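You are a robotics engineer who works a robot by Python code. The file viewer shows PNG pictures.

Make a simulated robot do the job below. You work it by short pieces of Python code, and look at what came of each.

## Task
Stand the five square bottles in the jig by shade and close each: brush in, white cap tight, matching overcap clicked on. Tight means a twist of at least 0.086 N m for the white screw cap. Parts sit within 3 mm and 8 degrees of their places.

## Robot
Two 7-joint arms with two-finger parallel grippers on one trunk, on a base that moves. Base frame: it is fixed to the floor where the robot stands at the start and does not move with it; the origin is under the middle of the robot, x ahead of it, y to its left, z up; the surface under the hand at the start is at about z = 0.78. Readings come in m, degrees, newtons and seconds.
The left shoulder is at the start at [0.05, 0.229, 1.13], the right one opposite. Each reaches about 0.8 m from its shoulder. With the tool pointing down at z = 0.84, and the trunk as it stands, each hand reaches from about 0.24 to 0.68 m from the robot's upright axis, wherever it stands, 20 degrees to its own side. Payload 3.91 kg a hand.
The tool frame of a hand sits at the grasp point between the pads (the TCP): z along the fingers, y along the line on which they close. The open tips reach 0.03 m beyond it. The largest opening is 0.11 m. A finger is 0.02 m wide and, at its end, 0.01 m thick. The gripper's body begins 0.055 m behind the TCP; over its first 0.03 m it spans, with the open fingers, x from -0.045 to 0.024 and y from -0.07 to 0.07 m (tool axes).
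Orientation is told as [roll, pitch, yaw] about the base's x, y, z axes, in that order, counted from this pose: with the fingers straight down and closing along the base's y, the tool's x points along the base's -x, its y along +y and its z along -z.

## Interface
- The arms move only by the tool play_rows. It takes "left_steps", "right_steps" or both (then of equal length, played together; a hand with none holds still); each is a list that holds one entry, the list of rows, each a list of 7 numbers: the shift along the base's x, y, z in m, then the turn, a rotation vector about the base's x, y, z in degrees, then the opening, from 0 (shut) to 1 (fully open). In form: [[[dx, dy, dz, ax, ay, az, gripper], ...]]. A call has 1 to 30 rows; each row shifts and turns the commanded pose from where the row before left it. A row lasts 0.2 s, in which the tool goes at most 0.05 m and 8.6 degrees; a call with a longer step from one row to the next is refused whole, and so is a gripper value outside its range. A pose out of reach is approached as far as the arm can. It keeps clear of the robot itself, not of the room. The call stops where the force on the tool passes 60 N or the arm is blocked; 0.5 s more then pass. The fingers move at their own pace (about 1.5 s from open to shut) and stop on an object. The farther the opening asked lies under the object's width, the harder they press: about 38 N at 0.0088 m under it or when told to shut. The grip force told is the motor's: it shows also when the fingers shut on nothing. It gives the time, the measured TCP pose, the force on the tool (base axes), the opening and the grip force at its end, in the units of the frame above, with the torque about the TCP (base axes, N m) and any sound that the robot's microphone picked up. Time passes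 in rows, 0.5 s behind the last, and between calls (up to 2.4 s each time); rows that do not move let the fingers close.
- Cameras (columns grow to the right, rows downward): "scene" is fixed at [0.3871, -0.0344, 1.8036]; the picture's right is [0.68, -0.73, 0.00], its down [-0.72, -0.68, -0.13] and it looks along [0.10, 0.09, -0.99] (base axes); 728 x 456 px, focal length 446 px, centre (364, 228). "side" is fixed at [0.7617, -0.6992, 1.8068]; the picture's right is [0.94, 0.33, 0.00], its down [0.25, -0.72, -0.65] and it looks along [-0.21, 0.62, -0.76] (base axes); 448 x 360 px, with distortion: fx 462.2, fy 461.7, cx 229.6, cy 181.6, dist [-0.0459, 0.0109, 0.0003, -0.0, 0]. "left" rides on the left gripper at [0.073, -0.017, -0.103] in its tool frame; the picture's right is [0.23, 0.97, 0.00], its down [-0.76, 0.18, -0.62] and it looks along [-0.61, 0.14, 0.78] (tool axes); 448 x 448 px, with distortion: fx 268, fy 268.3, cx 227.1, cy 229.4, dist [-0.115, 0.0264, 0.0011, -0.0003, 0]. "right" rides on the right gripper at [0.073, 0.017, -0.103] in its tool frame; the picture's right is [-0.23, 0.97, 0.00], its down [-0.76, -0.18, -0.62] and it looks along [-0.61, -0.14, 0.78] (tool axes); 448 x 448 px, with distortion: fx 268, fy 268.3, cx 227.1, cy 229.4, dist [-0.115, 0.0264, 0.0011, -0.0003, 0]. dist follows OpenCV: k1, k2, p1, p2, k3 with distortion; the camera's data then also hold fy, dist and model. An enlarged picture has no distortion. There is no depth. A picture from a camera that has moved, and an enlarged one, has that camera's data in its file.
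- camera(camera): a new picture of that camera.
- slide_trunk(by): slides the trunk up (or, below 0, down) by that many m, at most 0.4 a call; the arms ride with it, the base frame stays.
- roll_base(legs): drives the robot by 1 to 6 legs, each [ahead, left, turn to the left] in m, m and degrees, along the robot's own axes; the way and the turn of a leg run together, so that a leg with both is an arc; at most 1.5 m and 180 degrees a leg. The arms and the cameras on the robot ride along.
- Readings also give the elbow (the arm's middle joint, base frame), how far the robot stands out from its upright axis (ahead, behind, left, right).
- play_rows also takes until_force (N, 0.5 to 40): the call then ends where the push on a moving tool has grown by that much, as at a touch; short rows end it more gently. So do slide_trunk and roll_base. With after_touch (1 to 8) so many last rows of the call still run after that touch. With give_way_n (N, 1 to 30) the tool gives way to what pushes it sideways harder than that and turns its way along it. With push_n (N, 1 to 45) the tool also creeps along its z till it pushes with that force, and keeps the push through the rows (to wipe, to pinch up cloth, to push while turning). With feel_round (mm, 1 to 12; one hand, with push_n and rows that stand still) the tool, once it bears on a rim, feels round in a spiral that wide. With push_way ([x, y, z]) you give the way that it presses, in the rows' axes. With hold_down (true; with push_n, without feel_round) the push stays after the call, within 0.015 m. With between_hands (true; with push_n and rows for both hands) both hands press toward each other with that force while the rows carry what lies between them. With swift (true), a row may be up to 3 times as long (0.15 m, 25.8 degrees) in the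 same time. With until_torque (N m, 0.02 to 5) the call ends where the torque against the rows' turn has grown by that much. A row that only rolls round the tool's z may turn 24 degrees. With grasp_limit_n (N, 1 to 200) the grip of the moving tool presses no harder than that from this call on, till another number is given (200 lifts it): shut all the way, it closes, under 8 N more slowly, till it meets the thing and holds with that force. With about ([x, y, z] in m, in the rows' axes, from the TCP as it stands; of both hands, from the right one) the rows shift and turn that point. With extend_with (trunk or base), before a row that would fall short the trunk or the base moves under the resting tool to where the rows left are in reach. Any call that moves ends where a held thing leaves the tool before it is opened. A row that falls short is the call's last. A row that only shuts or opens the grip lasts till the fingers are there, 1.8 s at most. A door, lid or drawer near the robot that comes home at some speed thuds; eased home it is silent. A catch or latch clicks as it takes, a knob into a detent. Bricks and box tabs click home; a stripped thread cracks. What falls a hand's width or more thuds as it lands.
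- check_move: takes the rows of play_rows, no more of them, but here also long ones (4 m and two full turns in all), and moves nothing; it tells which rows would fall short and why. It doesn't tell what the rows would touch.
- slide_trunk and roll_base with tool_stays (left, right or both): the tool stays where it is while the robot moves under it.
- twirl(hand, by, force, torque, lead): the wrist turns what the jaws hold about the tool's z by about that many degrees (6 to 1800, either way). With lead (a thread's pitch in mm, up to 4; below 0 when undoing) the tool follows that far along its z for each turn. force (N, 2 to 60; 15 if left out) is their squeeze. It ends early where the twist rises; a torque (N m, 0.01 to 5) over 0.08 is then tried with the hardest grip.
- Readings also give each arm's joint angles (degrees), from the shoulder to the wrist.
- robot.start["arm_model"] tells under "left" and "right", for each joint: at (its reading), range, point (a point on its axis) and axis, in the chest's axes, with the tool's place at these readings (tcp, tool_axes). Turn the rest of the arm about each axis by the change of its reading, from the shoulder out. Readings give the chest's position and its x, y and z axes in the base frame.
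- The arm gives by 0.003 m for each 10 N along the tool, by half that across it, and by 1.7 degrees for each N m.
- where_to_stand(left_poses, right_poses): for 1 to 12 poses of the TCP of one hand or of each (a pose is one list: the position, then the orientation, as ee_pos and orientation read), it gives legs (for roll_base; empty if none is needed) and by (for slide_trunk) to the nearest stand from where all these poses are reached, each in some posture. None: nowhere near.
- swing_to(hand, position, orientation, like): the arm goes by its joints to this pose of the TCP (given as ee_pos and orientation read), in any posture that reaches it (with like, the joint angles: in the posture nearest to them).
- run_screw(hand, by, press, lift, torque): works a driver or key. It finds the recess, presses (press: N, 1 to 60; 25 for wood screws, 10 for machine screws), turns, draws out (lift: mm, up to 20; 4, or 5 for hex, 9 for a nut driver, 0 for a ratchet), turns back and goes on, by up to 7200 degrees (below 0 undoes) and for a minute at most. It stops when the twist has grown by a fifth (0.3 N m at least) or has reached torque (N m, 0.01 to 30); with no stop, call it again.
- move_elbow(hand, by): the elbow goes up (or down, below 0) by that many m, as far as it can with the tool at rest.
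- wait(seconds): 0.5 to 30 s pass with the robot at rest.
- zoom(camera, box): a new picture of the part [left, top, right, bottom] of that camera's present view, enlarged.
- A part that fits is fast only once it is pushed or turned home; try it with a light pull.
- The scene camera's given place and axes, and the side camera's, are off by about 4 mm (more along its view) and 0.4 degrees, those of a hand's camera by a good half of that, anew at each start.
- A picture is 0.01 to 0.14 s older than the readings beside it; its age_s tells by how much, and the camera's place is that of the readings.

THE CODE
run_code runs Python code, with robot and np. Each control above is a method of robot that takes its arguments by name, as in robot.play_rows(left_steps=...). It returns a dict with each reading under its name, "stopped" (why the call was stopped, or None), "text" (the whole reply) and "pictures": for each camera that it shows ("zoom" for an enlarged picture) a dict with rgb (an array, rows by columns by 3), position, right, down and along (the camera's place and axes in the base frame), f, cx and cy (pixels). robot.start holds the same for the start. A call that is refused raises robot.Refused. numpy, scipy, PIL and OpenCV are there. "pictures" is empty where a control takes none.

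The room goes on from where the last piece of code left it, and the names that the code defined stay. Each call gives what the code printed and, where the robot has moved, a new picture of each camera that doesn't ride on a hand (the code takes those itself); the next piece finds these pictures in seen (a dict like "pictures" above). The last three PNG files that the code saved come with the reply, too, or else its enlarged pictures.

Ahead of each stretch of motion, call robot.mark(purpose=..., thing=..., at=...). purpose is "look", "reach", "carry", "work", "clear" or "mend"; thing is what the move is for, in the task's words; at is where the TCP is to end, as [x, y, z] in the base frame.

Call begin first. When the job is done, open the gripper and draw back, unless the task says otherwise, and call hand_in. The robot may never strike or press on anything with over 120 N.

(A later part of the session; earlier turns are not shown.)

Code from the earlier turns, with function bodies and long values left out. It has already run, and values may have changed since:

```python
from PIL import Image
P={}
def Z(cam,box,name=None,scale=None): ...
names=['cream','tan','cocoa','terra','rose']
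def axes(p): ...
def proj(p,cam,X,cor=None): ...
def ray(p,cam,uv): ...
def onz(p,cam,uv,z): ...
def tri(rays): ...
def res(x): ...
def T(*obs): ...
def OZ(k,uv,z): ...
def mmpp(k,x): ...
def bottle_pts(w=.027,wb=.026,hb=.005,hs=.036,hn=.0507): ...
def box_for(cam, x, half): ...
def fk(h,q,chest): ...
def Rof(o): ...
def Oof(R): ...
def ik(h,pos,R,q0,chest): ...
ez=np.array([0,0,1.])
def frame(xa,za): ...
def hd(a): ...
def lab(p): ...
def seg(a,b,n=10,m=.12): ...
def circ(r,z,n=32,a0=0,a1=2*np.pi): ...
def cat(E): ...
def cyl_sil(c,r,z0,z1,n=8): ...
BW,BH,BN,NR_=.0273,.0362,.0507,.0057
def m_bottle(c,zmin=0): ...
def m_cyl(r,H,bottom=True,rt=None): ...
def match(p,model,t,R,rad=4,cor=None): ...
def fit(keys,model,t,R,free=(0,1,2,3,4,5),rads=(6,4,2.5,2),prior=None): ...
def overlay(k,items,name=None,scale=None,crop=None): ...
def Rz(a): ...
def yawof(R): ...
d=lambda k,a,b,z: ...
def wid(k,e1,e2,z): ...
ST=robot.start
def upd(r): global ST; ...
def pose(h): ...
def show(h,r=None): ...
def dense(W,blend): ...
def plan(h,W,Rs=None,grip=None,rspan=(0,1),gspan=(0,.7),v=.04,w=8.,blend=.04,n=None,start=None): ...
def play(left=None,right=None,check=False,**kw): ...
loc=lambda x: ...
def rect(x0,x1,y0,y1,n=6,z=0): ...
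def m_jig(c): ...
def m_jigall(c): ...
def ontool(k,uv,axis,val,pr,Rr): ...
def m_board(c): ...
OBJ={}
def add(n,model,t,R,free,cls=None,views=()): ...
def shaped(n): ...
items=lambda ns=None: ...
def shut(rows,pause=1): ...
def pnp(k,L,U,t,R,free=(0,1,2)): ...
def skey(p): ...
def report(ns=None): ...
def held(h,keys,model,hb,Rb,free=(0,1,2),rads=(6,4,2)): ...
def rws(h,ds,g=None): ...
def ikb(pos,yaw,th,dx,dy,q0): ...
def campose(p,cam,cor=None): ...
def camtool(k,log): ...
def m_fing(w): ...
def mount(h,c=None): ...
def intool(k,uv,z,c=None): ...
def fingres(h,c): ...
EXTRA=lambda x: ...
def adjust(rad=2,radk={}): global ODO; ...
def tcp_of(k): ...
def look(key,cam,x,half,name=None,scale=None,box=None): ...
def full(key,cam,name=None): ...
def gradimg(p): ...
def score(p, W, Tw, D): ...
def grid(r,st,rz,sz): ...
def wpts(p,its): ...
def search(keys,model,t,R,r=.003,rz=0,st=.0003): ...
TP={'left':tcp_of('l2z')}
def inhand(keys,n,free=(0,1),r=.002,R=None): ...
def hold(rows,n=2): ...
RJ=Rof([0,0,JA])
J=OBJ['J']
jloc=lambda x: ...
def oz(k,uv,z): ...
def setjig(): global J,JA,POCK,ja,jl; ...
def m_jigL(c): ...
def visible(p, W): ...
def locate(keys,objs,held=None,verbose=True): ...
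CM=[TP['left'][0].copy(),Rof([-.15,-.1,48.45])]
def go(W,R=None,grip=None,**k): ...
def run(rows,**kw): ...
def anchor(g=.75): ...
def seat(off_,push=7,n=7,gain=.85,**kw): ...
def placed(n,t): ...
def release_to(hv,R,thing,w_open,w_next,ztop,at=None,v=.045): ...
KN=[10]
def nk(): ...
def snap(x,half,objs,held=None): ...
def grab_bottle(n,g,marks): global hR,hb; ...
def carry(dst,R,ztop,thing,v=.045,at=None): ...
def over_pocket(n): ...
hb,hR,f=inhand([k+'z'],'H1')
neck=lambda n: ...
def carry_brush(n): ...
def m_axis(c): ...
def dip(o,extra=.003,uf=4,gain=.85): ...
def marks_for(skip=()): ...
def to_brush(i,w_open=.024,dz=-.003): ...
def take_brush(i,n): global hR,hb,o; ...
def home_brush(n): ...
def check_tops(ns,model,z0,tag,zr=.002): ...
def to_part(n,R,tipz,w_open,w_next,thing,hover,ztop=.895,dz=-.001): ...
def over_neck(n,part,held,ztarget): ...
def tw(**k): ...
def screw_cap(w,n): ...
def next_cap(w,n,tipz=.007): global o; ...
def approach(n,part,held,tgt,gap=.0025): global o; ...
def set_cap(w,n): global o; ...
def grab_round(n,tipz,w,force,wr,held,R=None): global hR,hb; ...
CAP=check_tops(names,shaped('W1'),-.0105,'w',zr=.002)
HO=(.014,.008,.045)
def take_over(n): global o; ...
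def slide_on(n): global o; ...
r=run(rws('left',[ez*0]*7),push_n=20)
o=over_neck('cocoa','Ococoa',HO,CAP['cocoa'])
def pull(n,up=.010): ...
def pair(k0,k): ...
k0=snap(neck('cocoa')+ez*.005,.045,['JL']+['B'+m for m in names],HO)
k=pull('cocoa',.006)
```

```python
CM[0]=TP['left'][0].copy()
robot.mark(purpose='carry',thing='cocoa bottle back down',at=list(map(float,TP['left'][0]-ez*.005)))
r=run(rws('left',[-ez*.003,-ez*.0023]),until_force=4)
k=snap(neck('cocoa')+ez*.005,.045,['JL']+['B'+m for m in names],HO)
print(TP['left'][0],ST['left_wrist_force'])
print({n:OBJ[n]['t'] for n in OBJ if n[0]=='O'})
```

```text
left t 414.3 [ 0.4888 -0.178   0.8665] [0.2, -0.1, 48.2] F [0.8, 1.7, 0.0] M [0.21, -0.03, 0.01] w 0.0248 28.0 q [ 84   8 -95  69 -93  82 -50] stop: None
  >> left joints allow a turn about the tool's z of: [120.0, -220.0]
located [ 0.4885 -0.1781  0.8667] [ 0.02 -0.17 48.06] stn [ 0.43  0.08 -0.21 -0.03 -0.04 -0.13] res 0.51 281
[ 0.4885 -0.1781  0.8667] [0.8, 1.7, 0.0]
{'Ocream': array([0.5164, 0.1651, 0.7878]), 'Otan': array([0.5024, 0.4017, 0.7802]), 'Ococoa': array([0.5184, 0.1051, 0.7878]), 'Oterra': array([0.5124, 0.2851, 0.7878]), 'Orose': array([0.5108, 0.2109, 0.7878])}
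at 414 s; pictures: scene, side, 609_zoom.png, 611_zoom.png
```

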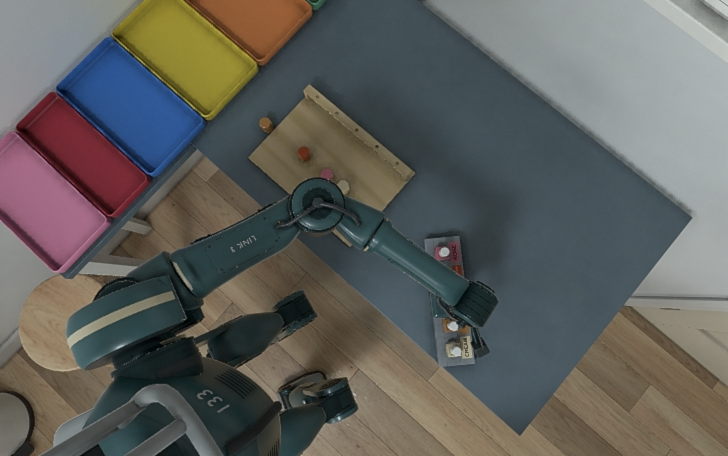

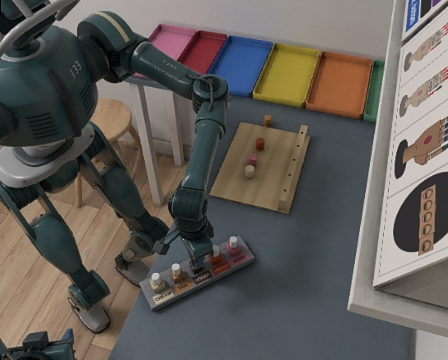

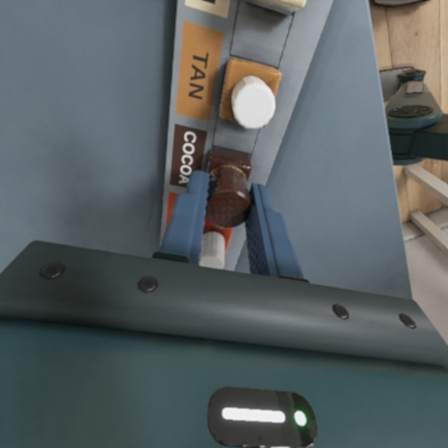

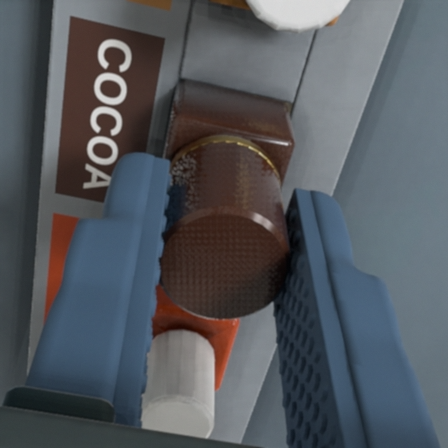

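```python
k=to_part('Ocream',RJ,.012,.038,.042,'cream overcap',.034,ztop=.912,dz=0)
overlay(k+'z',[(shaped('Ocream'),OBJ['Ocream']['t'],OBJ['Ocream']['R'])],'a.png',scale=1.6)
```

```text
left t 417.6 [0.5189 0.1659 0.8631] [0.0, -0.1, 48.1] F [0.5, -0.2, -0.6] M [-0.01, 0.01, 0.0] w 0.0413 0.1 q [ 85  67 -98 106 -96  79 -72] stop: None
  >> left joints allow a turn about the tool's z of: [100.0, -240.0]
located [0.5176 0.1661 0.8635] [-0.03 -0.09 48.03] stn [ 0.93 -0.49 -0.26  0.19 -0.09  0.3 ] res 0.27 208
true-cmd [ 1.21  0.96 -0.36]
Ocream at [ 0.0366 -0.0026  0.    ] 0.32
at 418 s; pictures: scene, side, a.png
```

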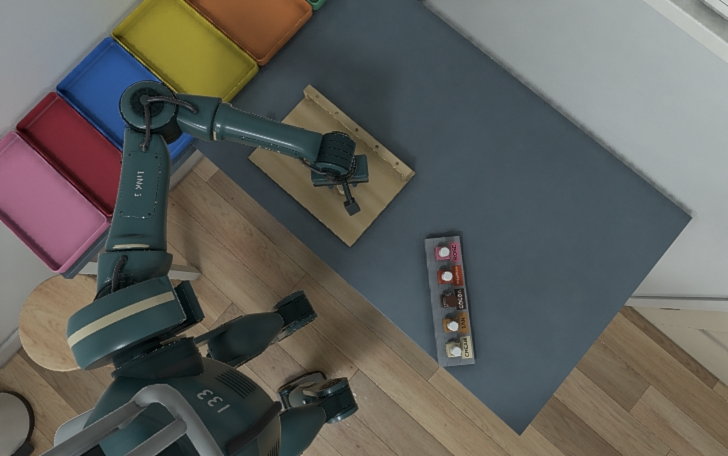

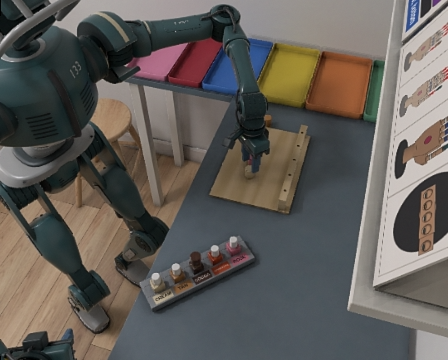

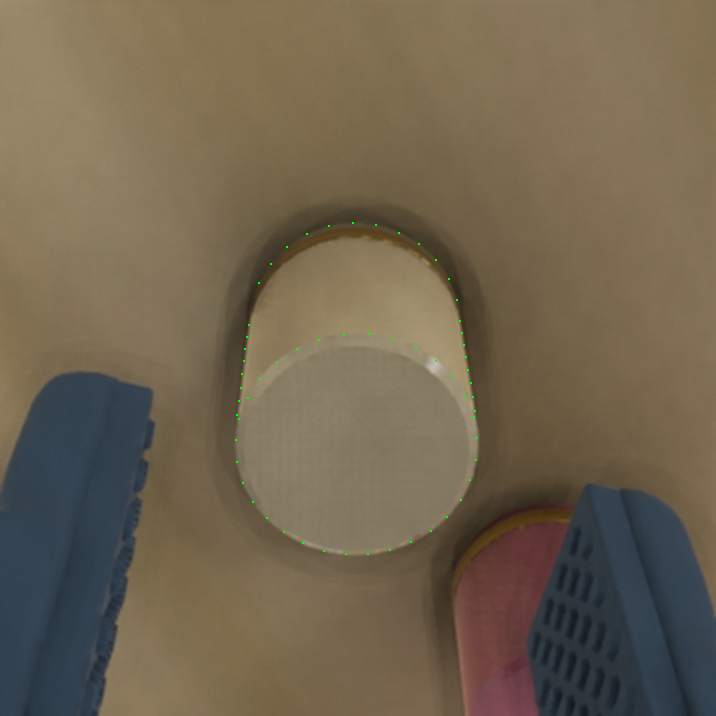

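```python
take_over('cream'); print(hb)
```

```text
left t 418.8 [0.5169 0.164  0.8311] [0.0, -0.1, 48.1] F [-0.2, 0.3, -0.5] M [0.0, 0.0, 0.01] w 0.0384 0.1 q [ 81  66 -99 105 -98  74 -71] stop: None
  >> left joints allow a turn about the tool's z of: [100.0, -240.0]
located [0.5156 0.1652 0.831 ] [ 0.05 -0.12 48.01] stn [ 1.1   0.18 -0.39  0.06  0.15  0.14] res 0.3 176
to centre [ 0.8424 -0.1102  0.    ]
left t 419.6 [0.517  0.164  0.8315] [0.0, -0.1, 48.1] F [-0.1, -0.4, -0.5] M [-0.02, -0.01, 0.0] w 0.0248 27.6 q [ 81  66 -99 104 -98  74 -72] stop: None
  >> left joints allow a turn about the tool's z of: [100.0, -240.0]
located [0.5166 0.1648 0.8303] [-0.01 -0.03 48.05] stn [ 0.16  0.34  0.55 -0.07 -0.07  0.1 ] res 0.1 43
moved [-0.1751 -0.7748  0.    ] in tool [ 0.553  -0.0598 42.4984] 0.0 0.46
left t 422.9 [ 0.4209 -0.2583  0.9025] [0.0, -0.1, 48.2] F [0.8, -1.1, -0.4] M [0.02, 0.02, 0.01] w 0.0248 28.3 q [ 87  -6 -93  63 -92  86 -43] stop: None
  >> left joints allow a turn about the tool's z of: [130.0, -210.0]
located [ 0.4199 -0.257   0.9017] [-0.07 -0.2  48.08] stn [ 1.04  0.02  0.57 -0.07  0.22 -0.02] res 0.29 195
off [-0.9789 -1.3118  7.8885] [ 0.2028 -1.6822 -1.11  ]
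left t 423.6 [ 0.4201 -0.2562  0.8965] [0.0, -0.1, 48.2] F [-0.4, 0.6, -1.1] M [0.01, 0.0, -0.02] w 0.0248 28.3 q [ 86  -6 -94  63 -92  86 -43] stop: None
  >> left joints allow a turn about the tool's z of: [130.0, -210.0]
located [ 0.4203 -0.2555  0.8963] [ 0.06 -0.14 48.01] stn [-0.48 -0.2   0.28  0.01 -0.16 -0.12] res 0.31 210
off [ 0.3207 -0.5808  2.5422] [ 0.8809 -1.533  -1.0681]
[ 0.0006 -0.0001  0.0425]
at 424 s; pictures: scene, side, a.png, b.png
```

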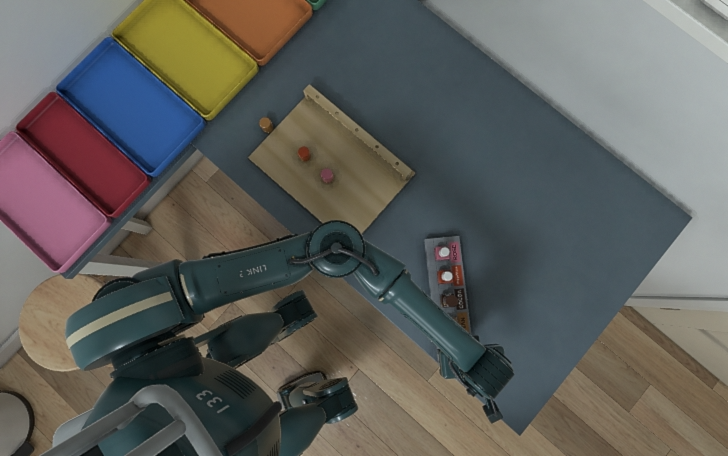

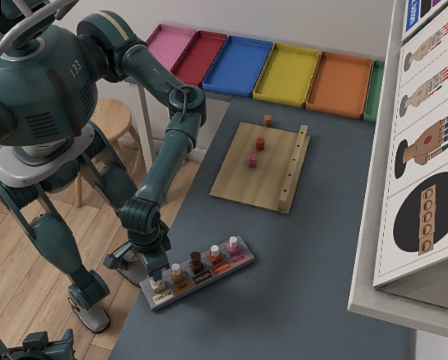

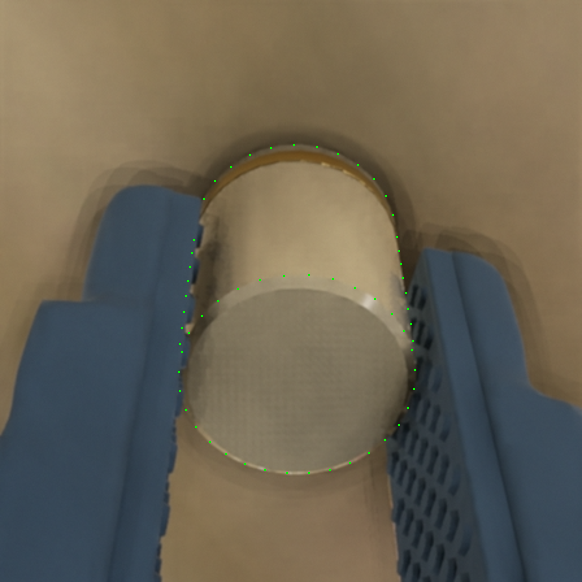

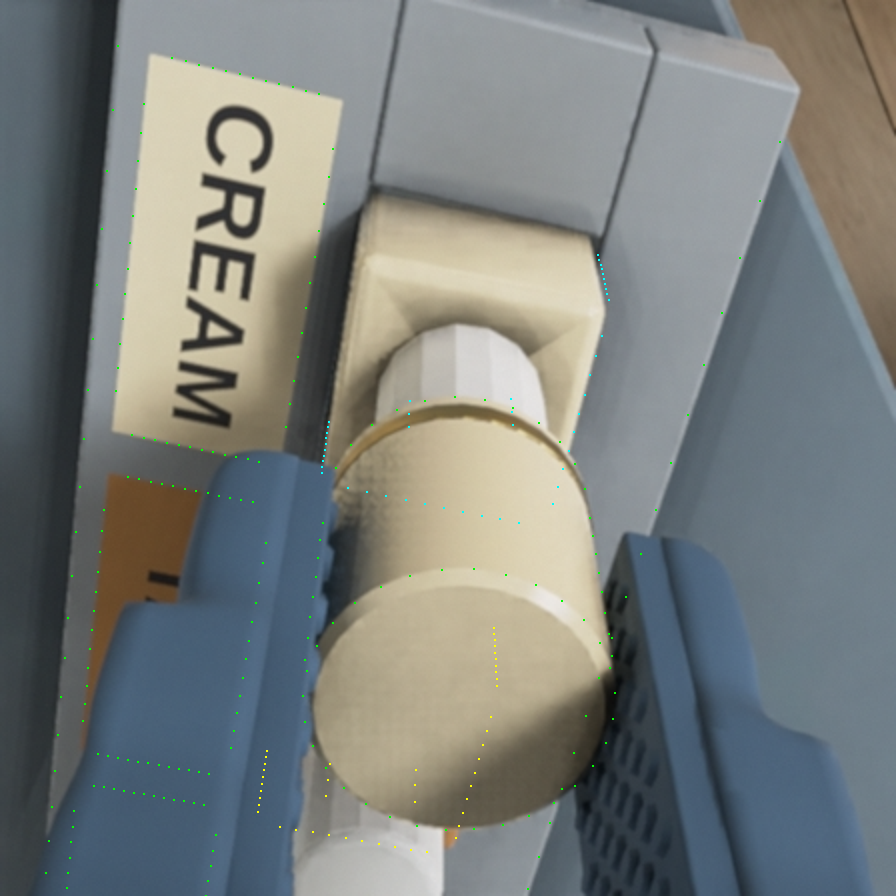

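```python
n='cream'
o=o+TP['left'][1]@np.array([0,.00015-hb[1],0]); hb[1]=.00015
robot.mark(purpose='work',thing='cream overcap',at=list(map(float,TP['left'][0]-o-ez*.028)))
r=seat(o,push=8,n=11)
o=over_neck(n,'O'+n,HO,CAP[n])
```

```text
left t 426.2 [ 0.4207 -0.256   0.8691] [-0.1, -0.1, 48.2] F [0.0, 0.8, 8.2] M [0.09, 0.06, 0.0] w 0.0248 27.5 q [ 84  -6 -95  62 -94  83 -43] stop: None
  >> left joints allow a turn about the tool's z of: [120.0, -210.0]
sank 27.2
located [ 0.4203 -0.2556  0.8678] [ 0.   -0.11 48.06] stn [ 0.07 -0.52  0.84  0.07  0.   -0.04] res 0.39 157
off [ 0.2065 -0.4037 -0.6901] [-0.4377  0.3993 -1.2943]
at 426 s; pictures: scene, side, b.png
```

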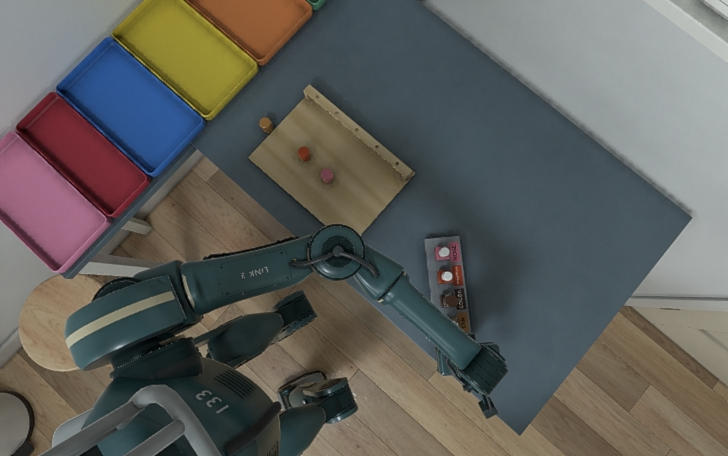

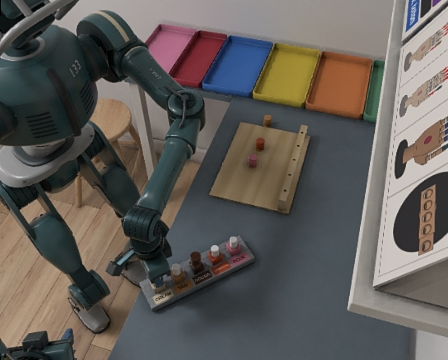

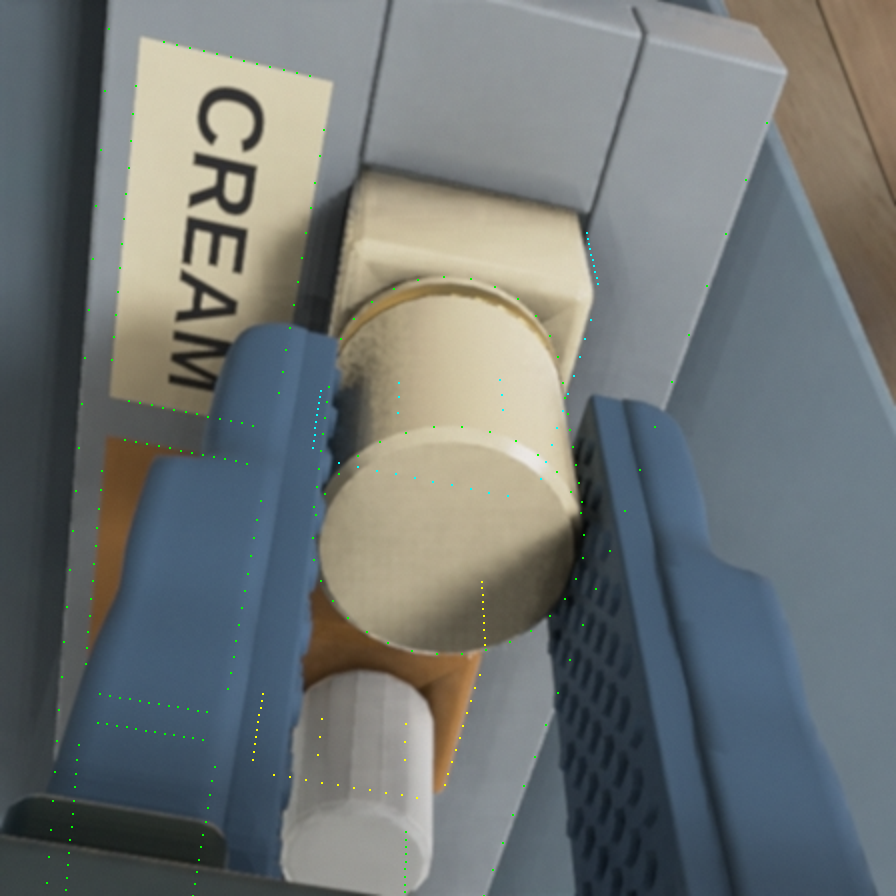

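```python
r=run(rws('left',[ez*0]*6),push_n=20); print(r.get('heard'))
o=over_neck(n,'O'+n,HO,CAP[n])
```

```text
left t 427.6 [ 0.4204 -0.2566  0.8682] [0.0, -0.1, 48.0] F [-0.3, 3.3, 19.7] M [0.23, 0.11, -0.06] w 0.0248 28.3 q [ 84  -6 -95  61 -94  83 -43] stop: None
  >> left joints allow a turn about the tool's z of: [120.0, -210.0] | heard: snap
snap
located [ 0.4198 -0.2554  0.8666] [-0.1  -0.28 47.98] stn [ 0.44 -0.46  0.86  0.05  0.08 -0.02] res 0.42 163
off [ 0.2015  0.0251 -1.8965] [-0.6004  1.2359 -1.5993]
at 428 s; pictures: scene, side, b.png
```

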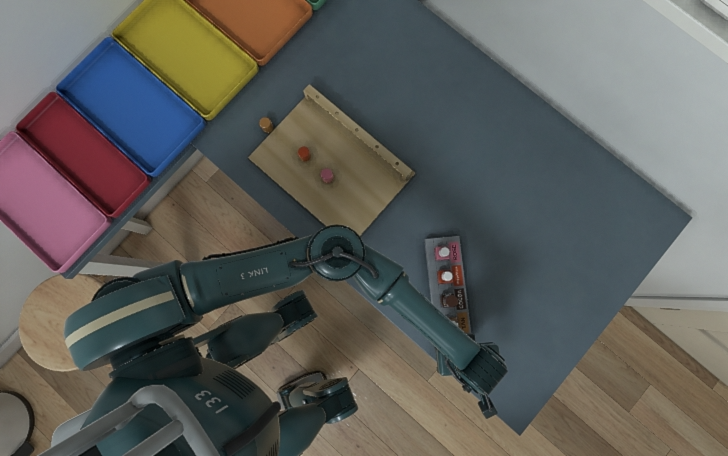

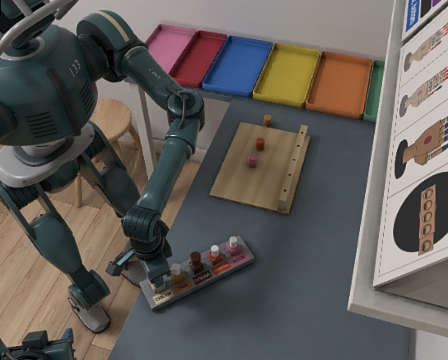

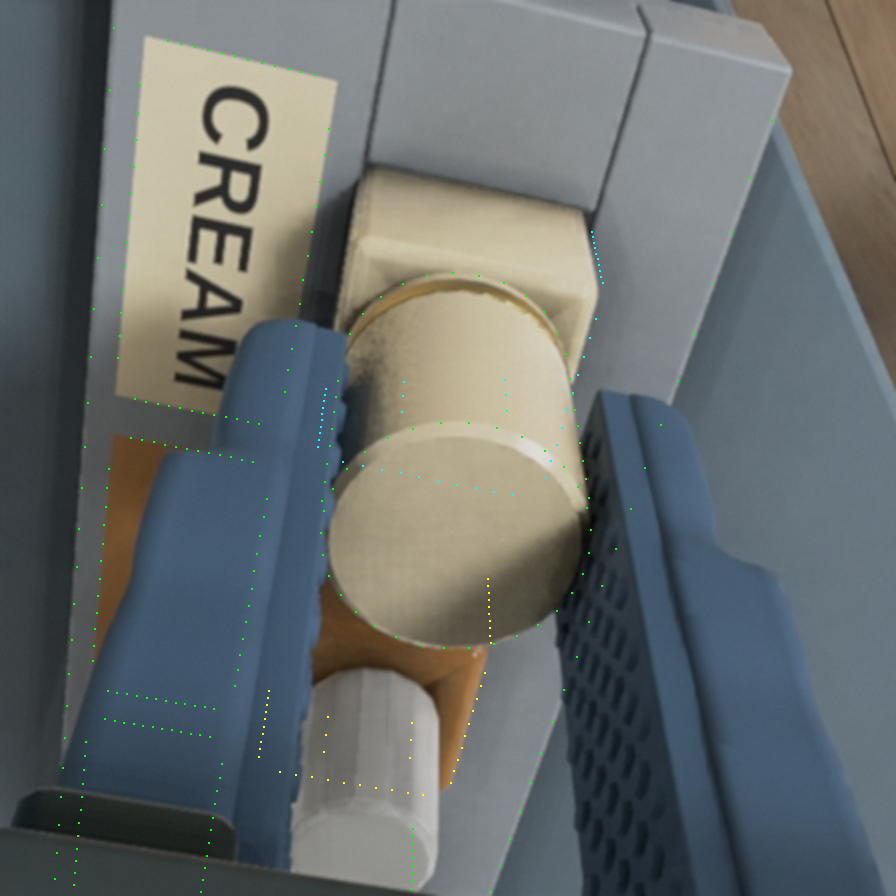

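```python
def lastk(): 
    return [q for q in P if q.endswith('z') and P[q].get('cam')=='left'][-1][:-1]
k0=lastk(); zs=TP['left'][0][2]
robot.mark(purpose='work',thing='cream overcap (light pull)',at=list(map(float,TP['left'][0]+ez*.004)))
k=pull(n,.0155); pair(k0,k); print(ST['left_wrist_force'])
```

```text
left t 428.4 [ 0.4206 -0.2566  0.873 ] [0.1, -0.4, 48.1] F [1.2, 1.5, -1.8] M [0.12, -0.11, -0.05] w 0.0248 27.6 q [ 84  -6 -95  62 -93  84 -43] stop: None
  >> left joints allow a turn about the tool's z of: [130.0, -210.0]
located [ 0.4198 -0.2553  0.8728] [ 0.05 -0.35 48.  ] stn [ 0.31 -0.23  1.02 -0.01  0.09 -0.06] res 0.27 151
hand rose 6.2
[1.2, 1.5, -1.8]
at 428 s; pictures: scene, side, a.png, c.png
```

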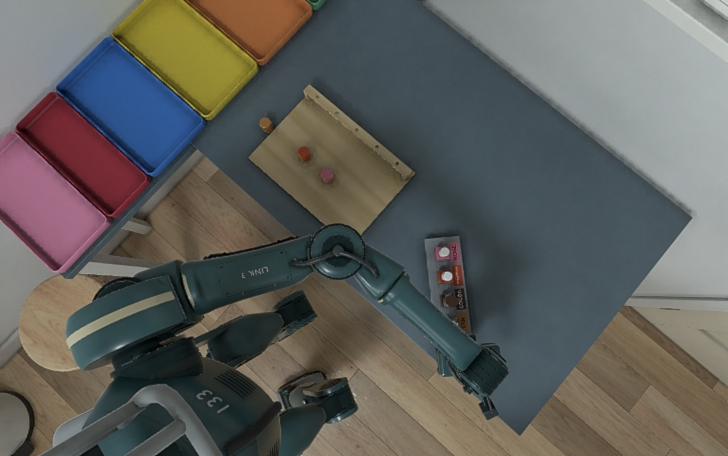

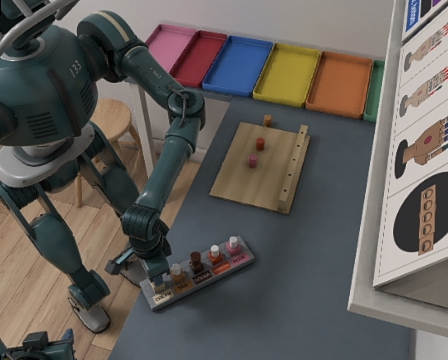

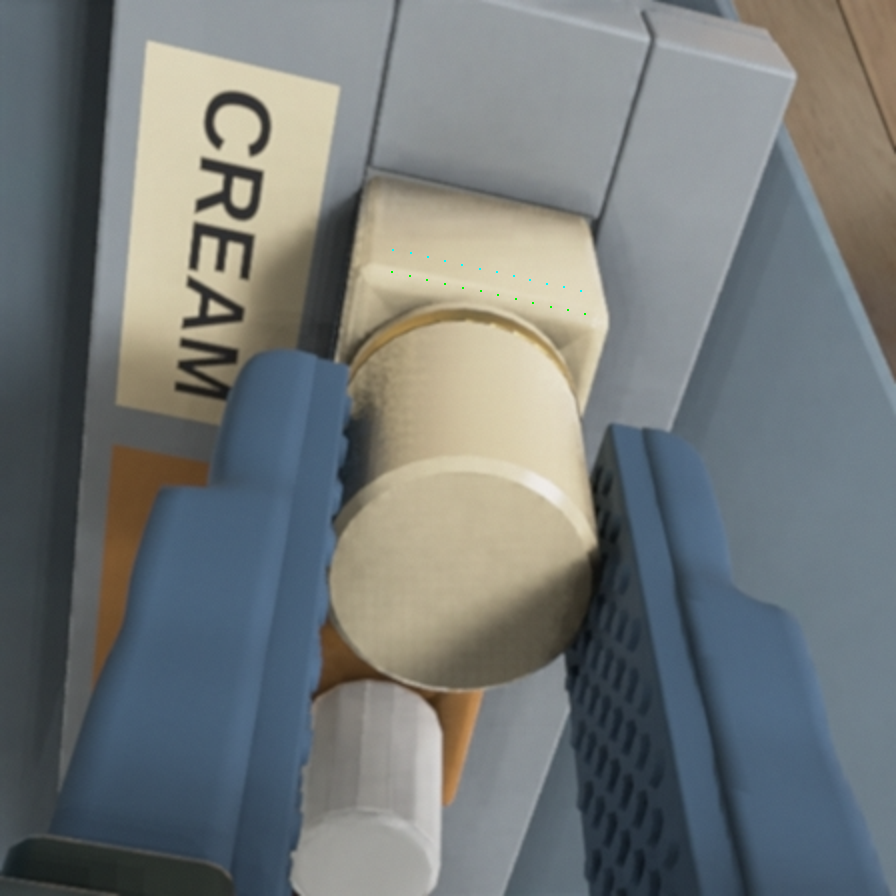

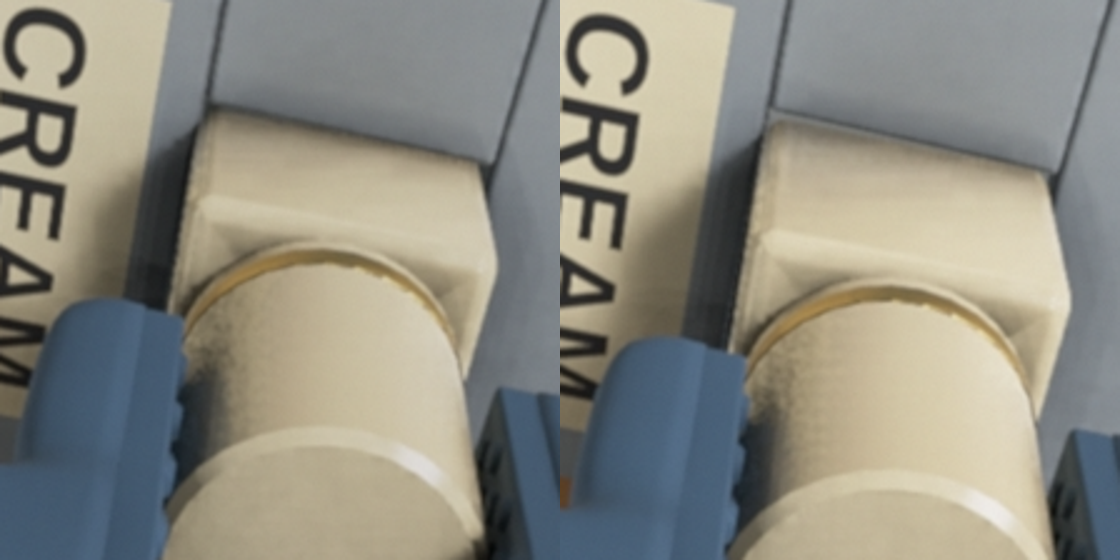

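```python
def set_back(n,zs):
    CM[0]=TP['left'][0].copy(); d=TP['left'][0][2]-zs+.0006
    robot.mark(purpose='carry',thing=n+' bottle back down',at=list(map(float,TP['left'][0]-ez*d)))
    r=run(rws('left',[-ez*d*.58,-ez*d*.42]),until_force=4)
    k=snap(neck(n)+ez*.005,.045,['JL']+['B'+m for m in names],HO)
    print('above seat',(TP['left'][0][2]-zs)*1000); assert TP['left'][0][2]-zs<.0015
set_back('cream',zs)
k=to_part('Orose',RJ,.012,.038,.042,'rose overcap',.034,ztop=.912,dz=0)
overlay(k+'z',[(shaped('Orose'),OBJ['Orose']['t'],OBJ['Orose']['R'])],'a.png',scale=1.6)
```

```text
left t 429.2 [ 0.4195 -0.2558  0.8679] [0.1, -0.4, 48.1] F [1.7, 2.6, 0.1] M [0.16, -0.15, -0.06] w 0.0248 28.6 q [ 84  -6 -95  62 -94  83 -43] stop: None
  >> left joints allow a turn about the tool's z of: [120.0, -210.0]
located [ 0.4194 -0.2558  0.8675] [ 0.03 -0.55 47.96] stn [-0.5  -0.36  0.48  0.08 -0.17 -0.06] res 0.53 170
above seat 0.9368029040738302
left t 433.1 [0.5107 0.2106 0.8641] [0.2, -0.3, 48.1] F [-0.2, -0.5, 0.3] M [0.01, -0.02, 0.01] w 0.0428 0.0 q [ 81  75 -95 108 -96  78 -78] stop: None
  >> left joints allow a turn about the tool's z of: [90.0, -250.0]
located [0.5114 0.2119 0.863 ] [ 0.15 -0.23 47.98] stn [-0.42  0.51  0.81 -0.09 -0.32  0.16] res 0.33 175
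true-cmd [ 0.54  0.98 -0.79]
Orose at [0.0219 0.0181 0.    ] 0.31
at 433 s; pictures: scene, side, a.png
```

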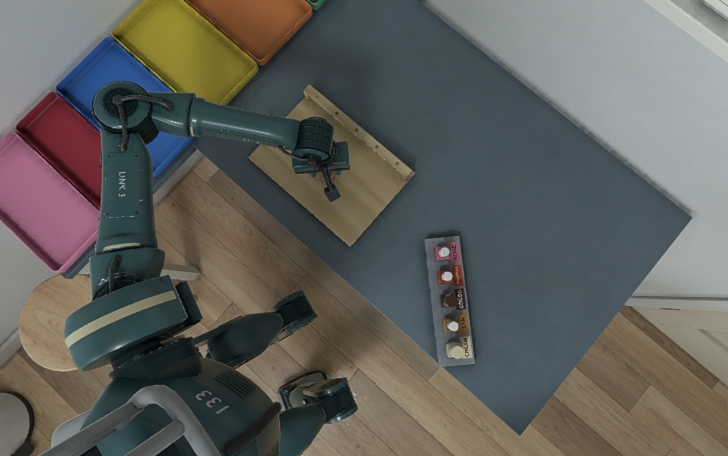

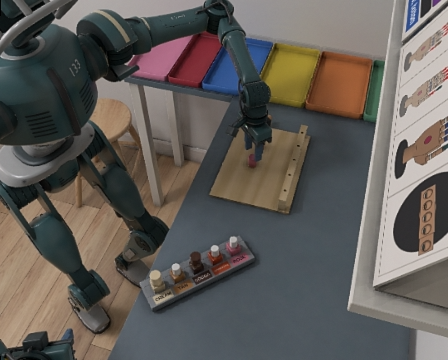

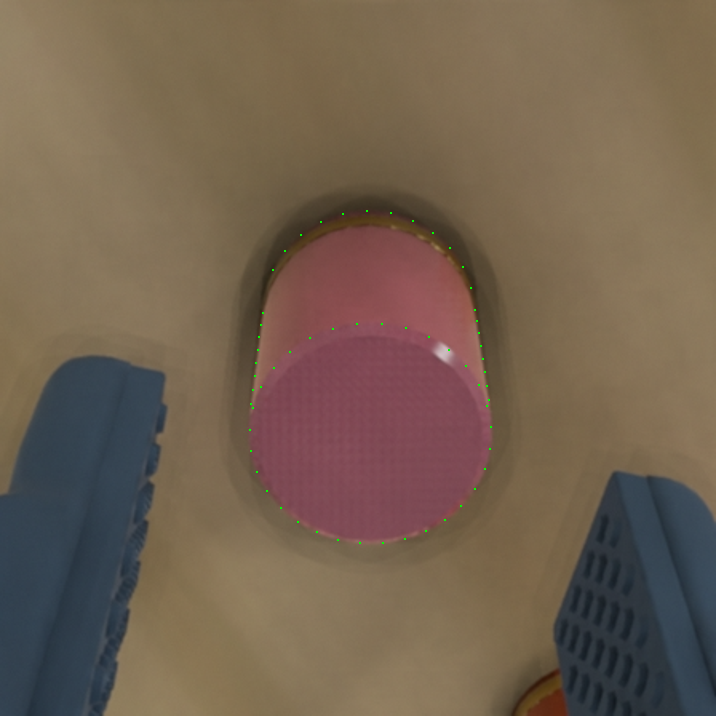

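```python
n='rose'; take_over(n); print(hb)
```

```text
left t 434.5 [0.5122 0.2108 0.829 ] [0.3, -0.3, 48.4] F [-0.4, -0.1, -0.2] M [0.0, -0.01, -0.02] w 0.0381 0.0 q [ 78  73 -97 105 -99  73 -77] stop: None
  >> left joints allow a turn about the tool's z of: [90.0, -250.0]
located [0.5117 0.2114 0.8288] [ 0.15 -0.24 48.25] stn [ 0.97  0.16 -0.01  0.01  0.01  0.12] res 0.28 146
to centre [-0.8777 -0.4588  0.    ]
left t 435.6 [0.5104 0.2118 0.828 ] [0.3, -0.3, 48.4] F [-0.1, -0.2, 0.2] M [0.02, 0.02, 0.02] w 0.0246 28.1 q [ 77  73 -97 106 -99  73 -77] stop: None
  >> left joints allow a turn about the tool's z of: [90.0, -250.0]
located [0.51   0.2118 0.8281] [ 0.18 -0.21 48.26] stn [-0.12  0.07  0.07  0.02 -0.13  0.09] res 0.2 29
moved [-0.7883  0.7464  0.    ] in tool [ 0.2167 -0.2442 40.2214] 0.0 0.5
left t 438.4 [ 0.5589 -0.098   0.9024] [0.0, -0.2, 48.3] F [0.1, -0.1, 0.0] M [0.02, 0.0, 0.0] w 0.0246 28.3 q [ 87  20 -93  69 -92  86 -62] stop: None
  >> left joints allow a turn about the tool's z of: [110.0, -230.0]
located [ 0.5587 -0.0981  0.9024] [ 0.02 -0.15 48.31] stn [-0.61 -0.68 -0.46  0.13 -0.17 -0.36] res 0.4 330
off [ 1.8693 -0.1716 10.8925] [1.3094 1.1974 1.893 ]
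left t 439.3 [ 0.5578 -0.1021  0.8929] [0.0, -0.2, 48.3] F [-0.1, -1.2, 1.1] M [0.01, -0.02, 0.01] w 0.0246 28.1 q [ 86  20 -93  69 -92  85 -62] stop: None
  >> left joints allow a turn about the tool's z of: [110.0, -230.0]
located [ 0.5577 -0.1006  0.8931] [ 0.   -0.19 48.34] stn [-0.54  0.91  0.73 -0.36 -0.11 -0.31] res 0.35 281
off [-0.6192 -1.1686  1.598 ] [ 1.4744 -0.308   0.991 ]
[ 0.0002 -0.0002  0.0402]
at 439 s; pictures: scene, side, a.png, b.png
```

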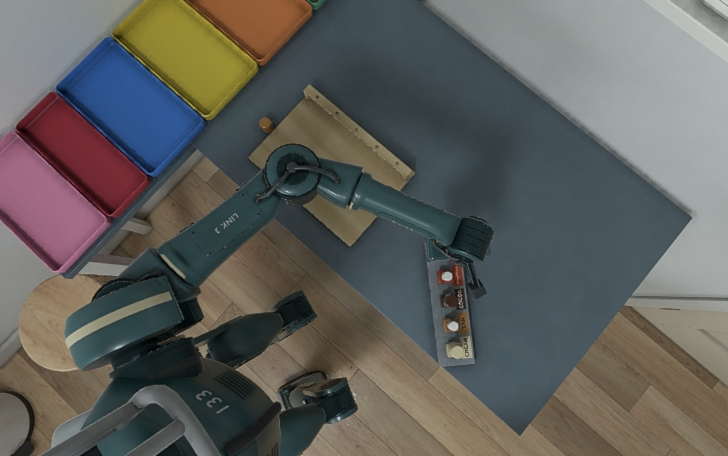

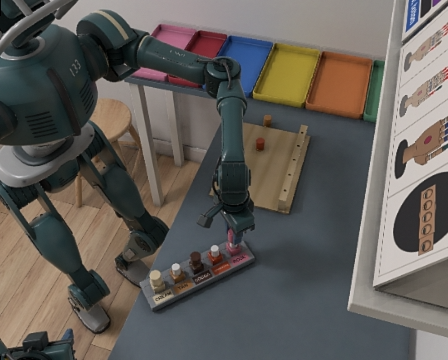

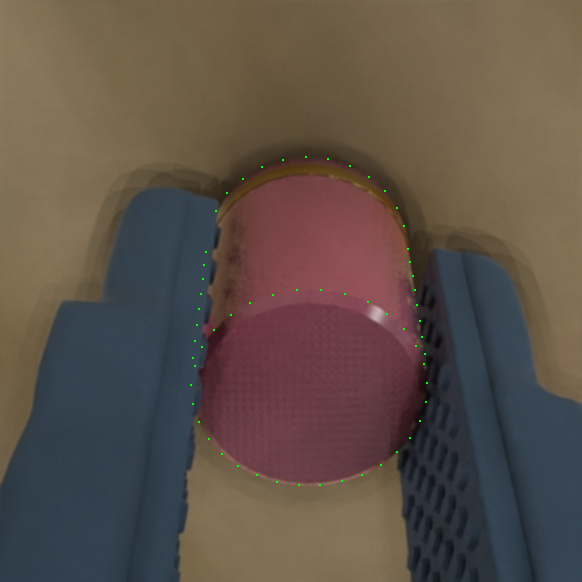

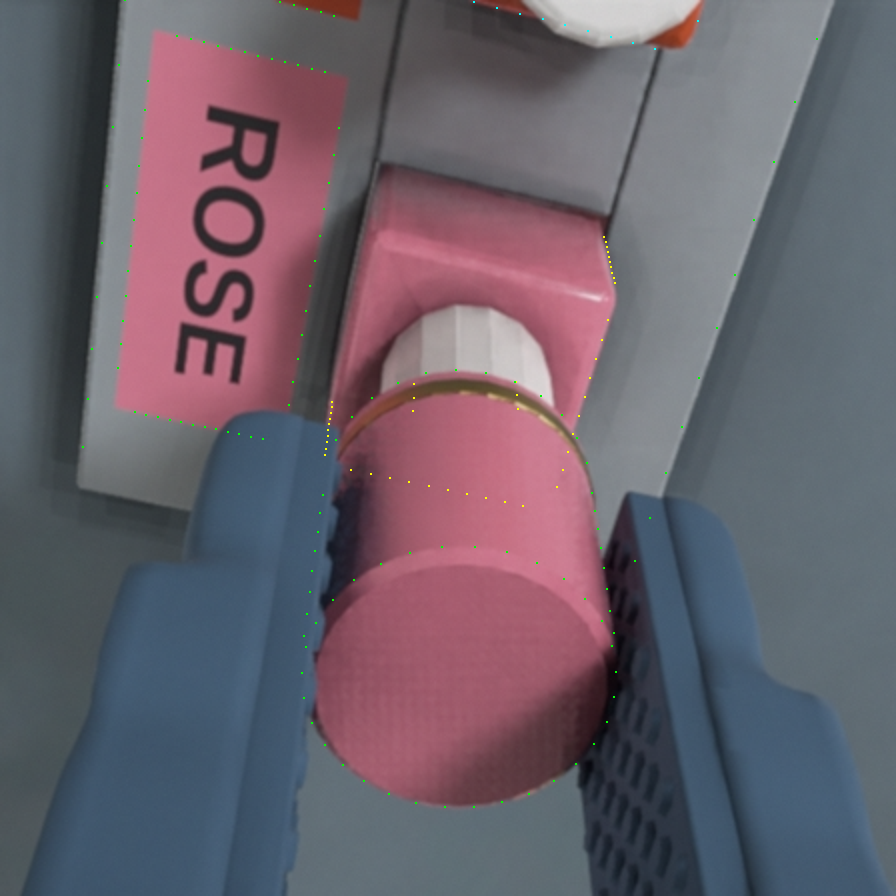

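```python
o=o+TP['left'][1]@np.array([0,.00015-hb[1],0]); hb[1]=.00015
robot.mark(purpose='work',thing='rose overcap',at=list(map(float,TP['left'][0]-o-ez*.028)))
r=seat(o,push=8,n=10,gain=.95)
o=over_neck(n,'O'+n,HO,CAP[n])
```

```text
left t 441.7 [ 0.5591 -0.0993  0.8665] [0.0, -0.3, 48.3] F [-0.6, 0.9, 8.1] M [0.06, 0.06, 0.01] w 0.0246 28.0 q [ 84  19 -94  68 -94  82 -62] stop: None
  >> left joints allow a turn about the tool's z of: [110.0, -230.0]
sank 26.6
located [ 0.5576 -0.0999  0.8663] [-0.06 -0.31 48.23] stn [ 0.72 -0.82 -0.03  0.09  0.27 -0.29] res 0.35 240
off [-0.151  -0.2649  0.0883] [-1.5443 -0.6464 -0.2015]
at 442 s; pictures: scene, side, b.png
```

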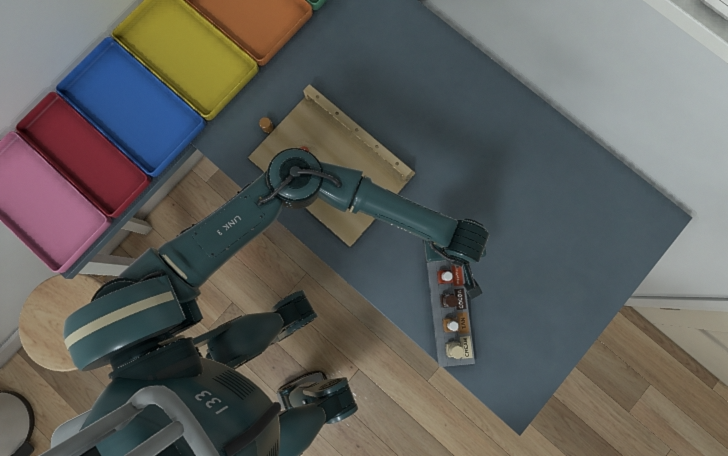

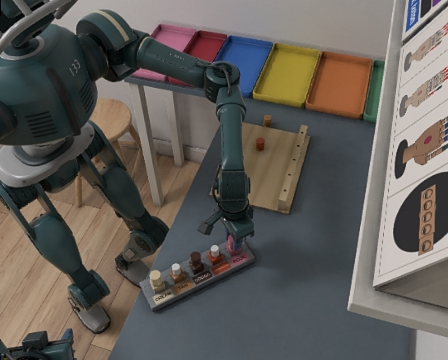

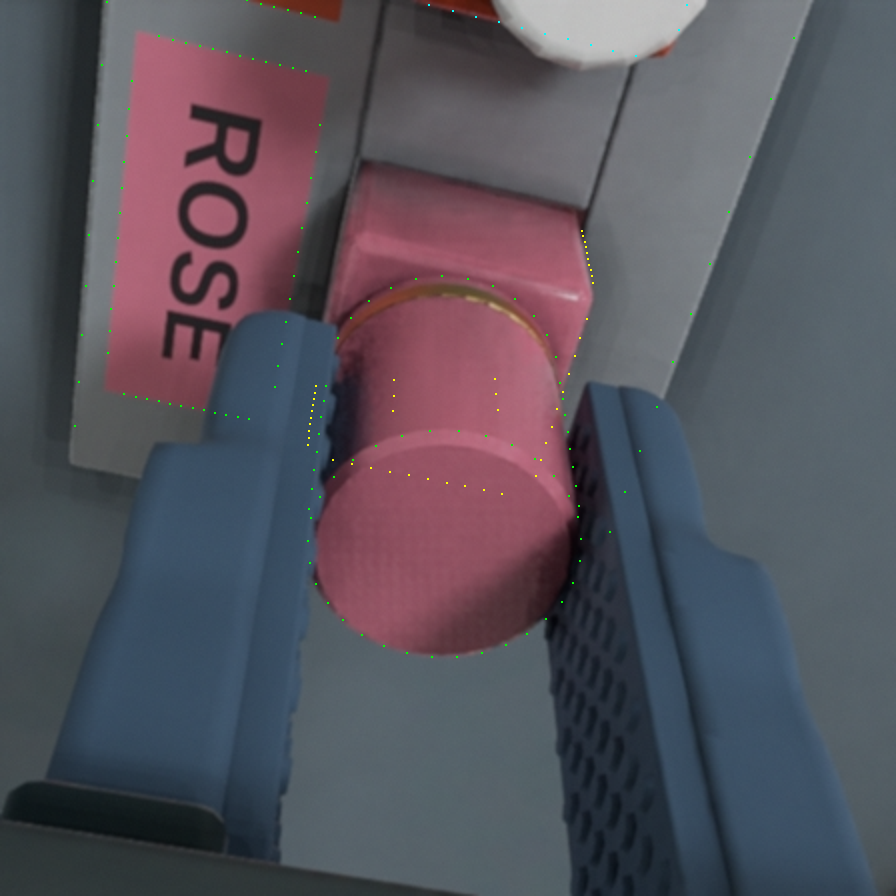

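```python
def press_pull(n):
    global o,zs
    r=run(rws('left',[ez*0]*6),push_n=20); print('HEARD',r.get('heard'))
    o=over_neck(n,'O'+n,HO,CAP[n])
    if not r.get('heard'): return False
    k0=lastk(); zs=TP['left'][0][2]
    robot.mark(purpose='work',thing=n+' overcap (light pull)',at=list(map(float,TP['left'][0]+ez*.004)))
    k=pull(n,.015); pair(k0,k); print(ST['left_wrist_force']); return True
press_pull(n)
```

```text
left t 443.1 [ 0.5573 -0.1006  0.8662] [0.1, -0.3, 48.4] F [-2.5, 4.0, 20.4] M [0.17, 0.14, 0.06] w 0.0246 28.5 q [ 83  19 -94  67 -94  82 -62] stop: None
  >> left joints allow a turn about the tool's z of: [110.0, -230.0] | heard: snap
HEARD snap
located [ 0.5572 -0.1     0.8655] [ 0.09 -0.36 48.42] stn [-0.06 -0.56 -0.16  0.07 -0.02 -0.17] res 0.35 244
off [-0.3976  0.0091 -0.6647] [-0.0512  0.5562 -0.655 ]
left t 444.0 [ 0.5577 -0.0999  0.869 ] [0.1, -0.4, 48.4] F [0.4, 0.5, -0.3] M [0.06, -0.03, -0.02] w 0.0246 28.0 q [ 84  19 -94  68 -94  82 -62] stop: None
  >> left joints allow a turn about the tool's z of: [110.0, -230.0]
located [ 0.557  -0.1001  0.8679] [ 0.05 -0.35 48.35] stn [ 0.12 -0.2   1.   -0.1   0.05 -0.15] res 0.31 216
hand rose 2.3
[0.4, 0.5, -0.3]
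at 444 s; pictures: scene, side, b.png, a.png, c.png
```

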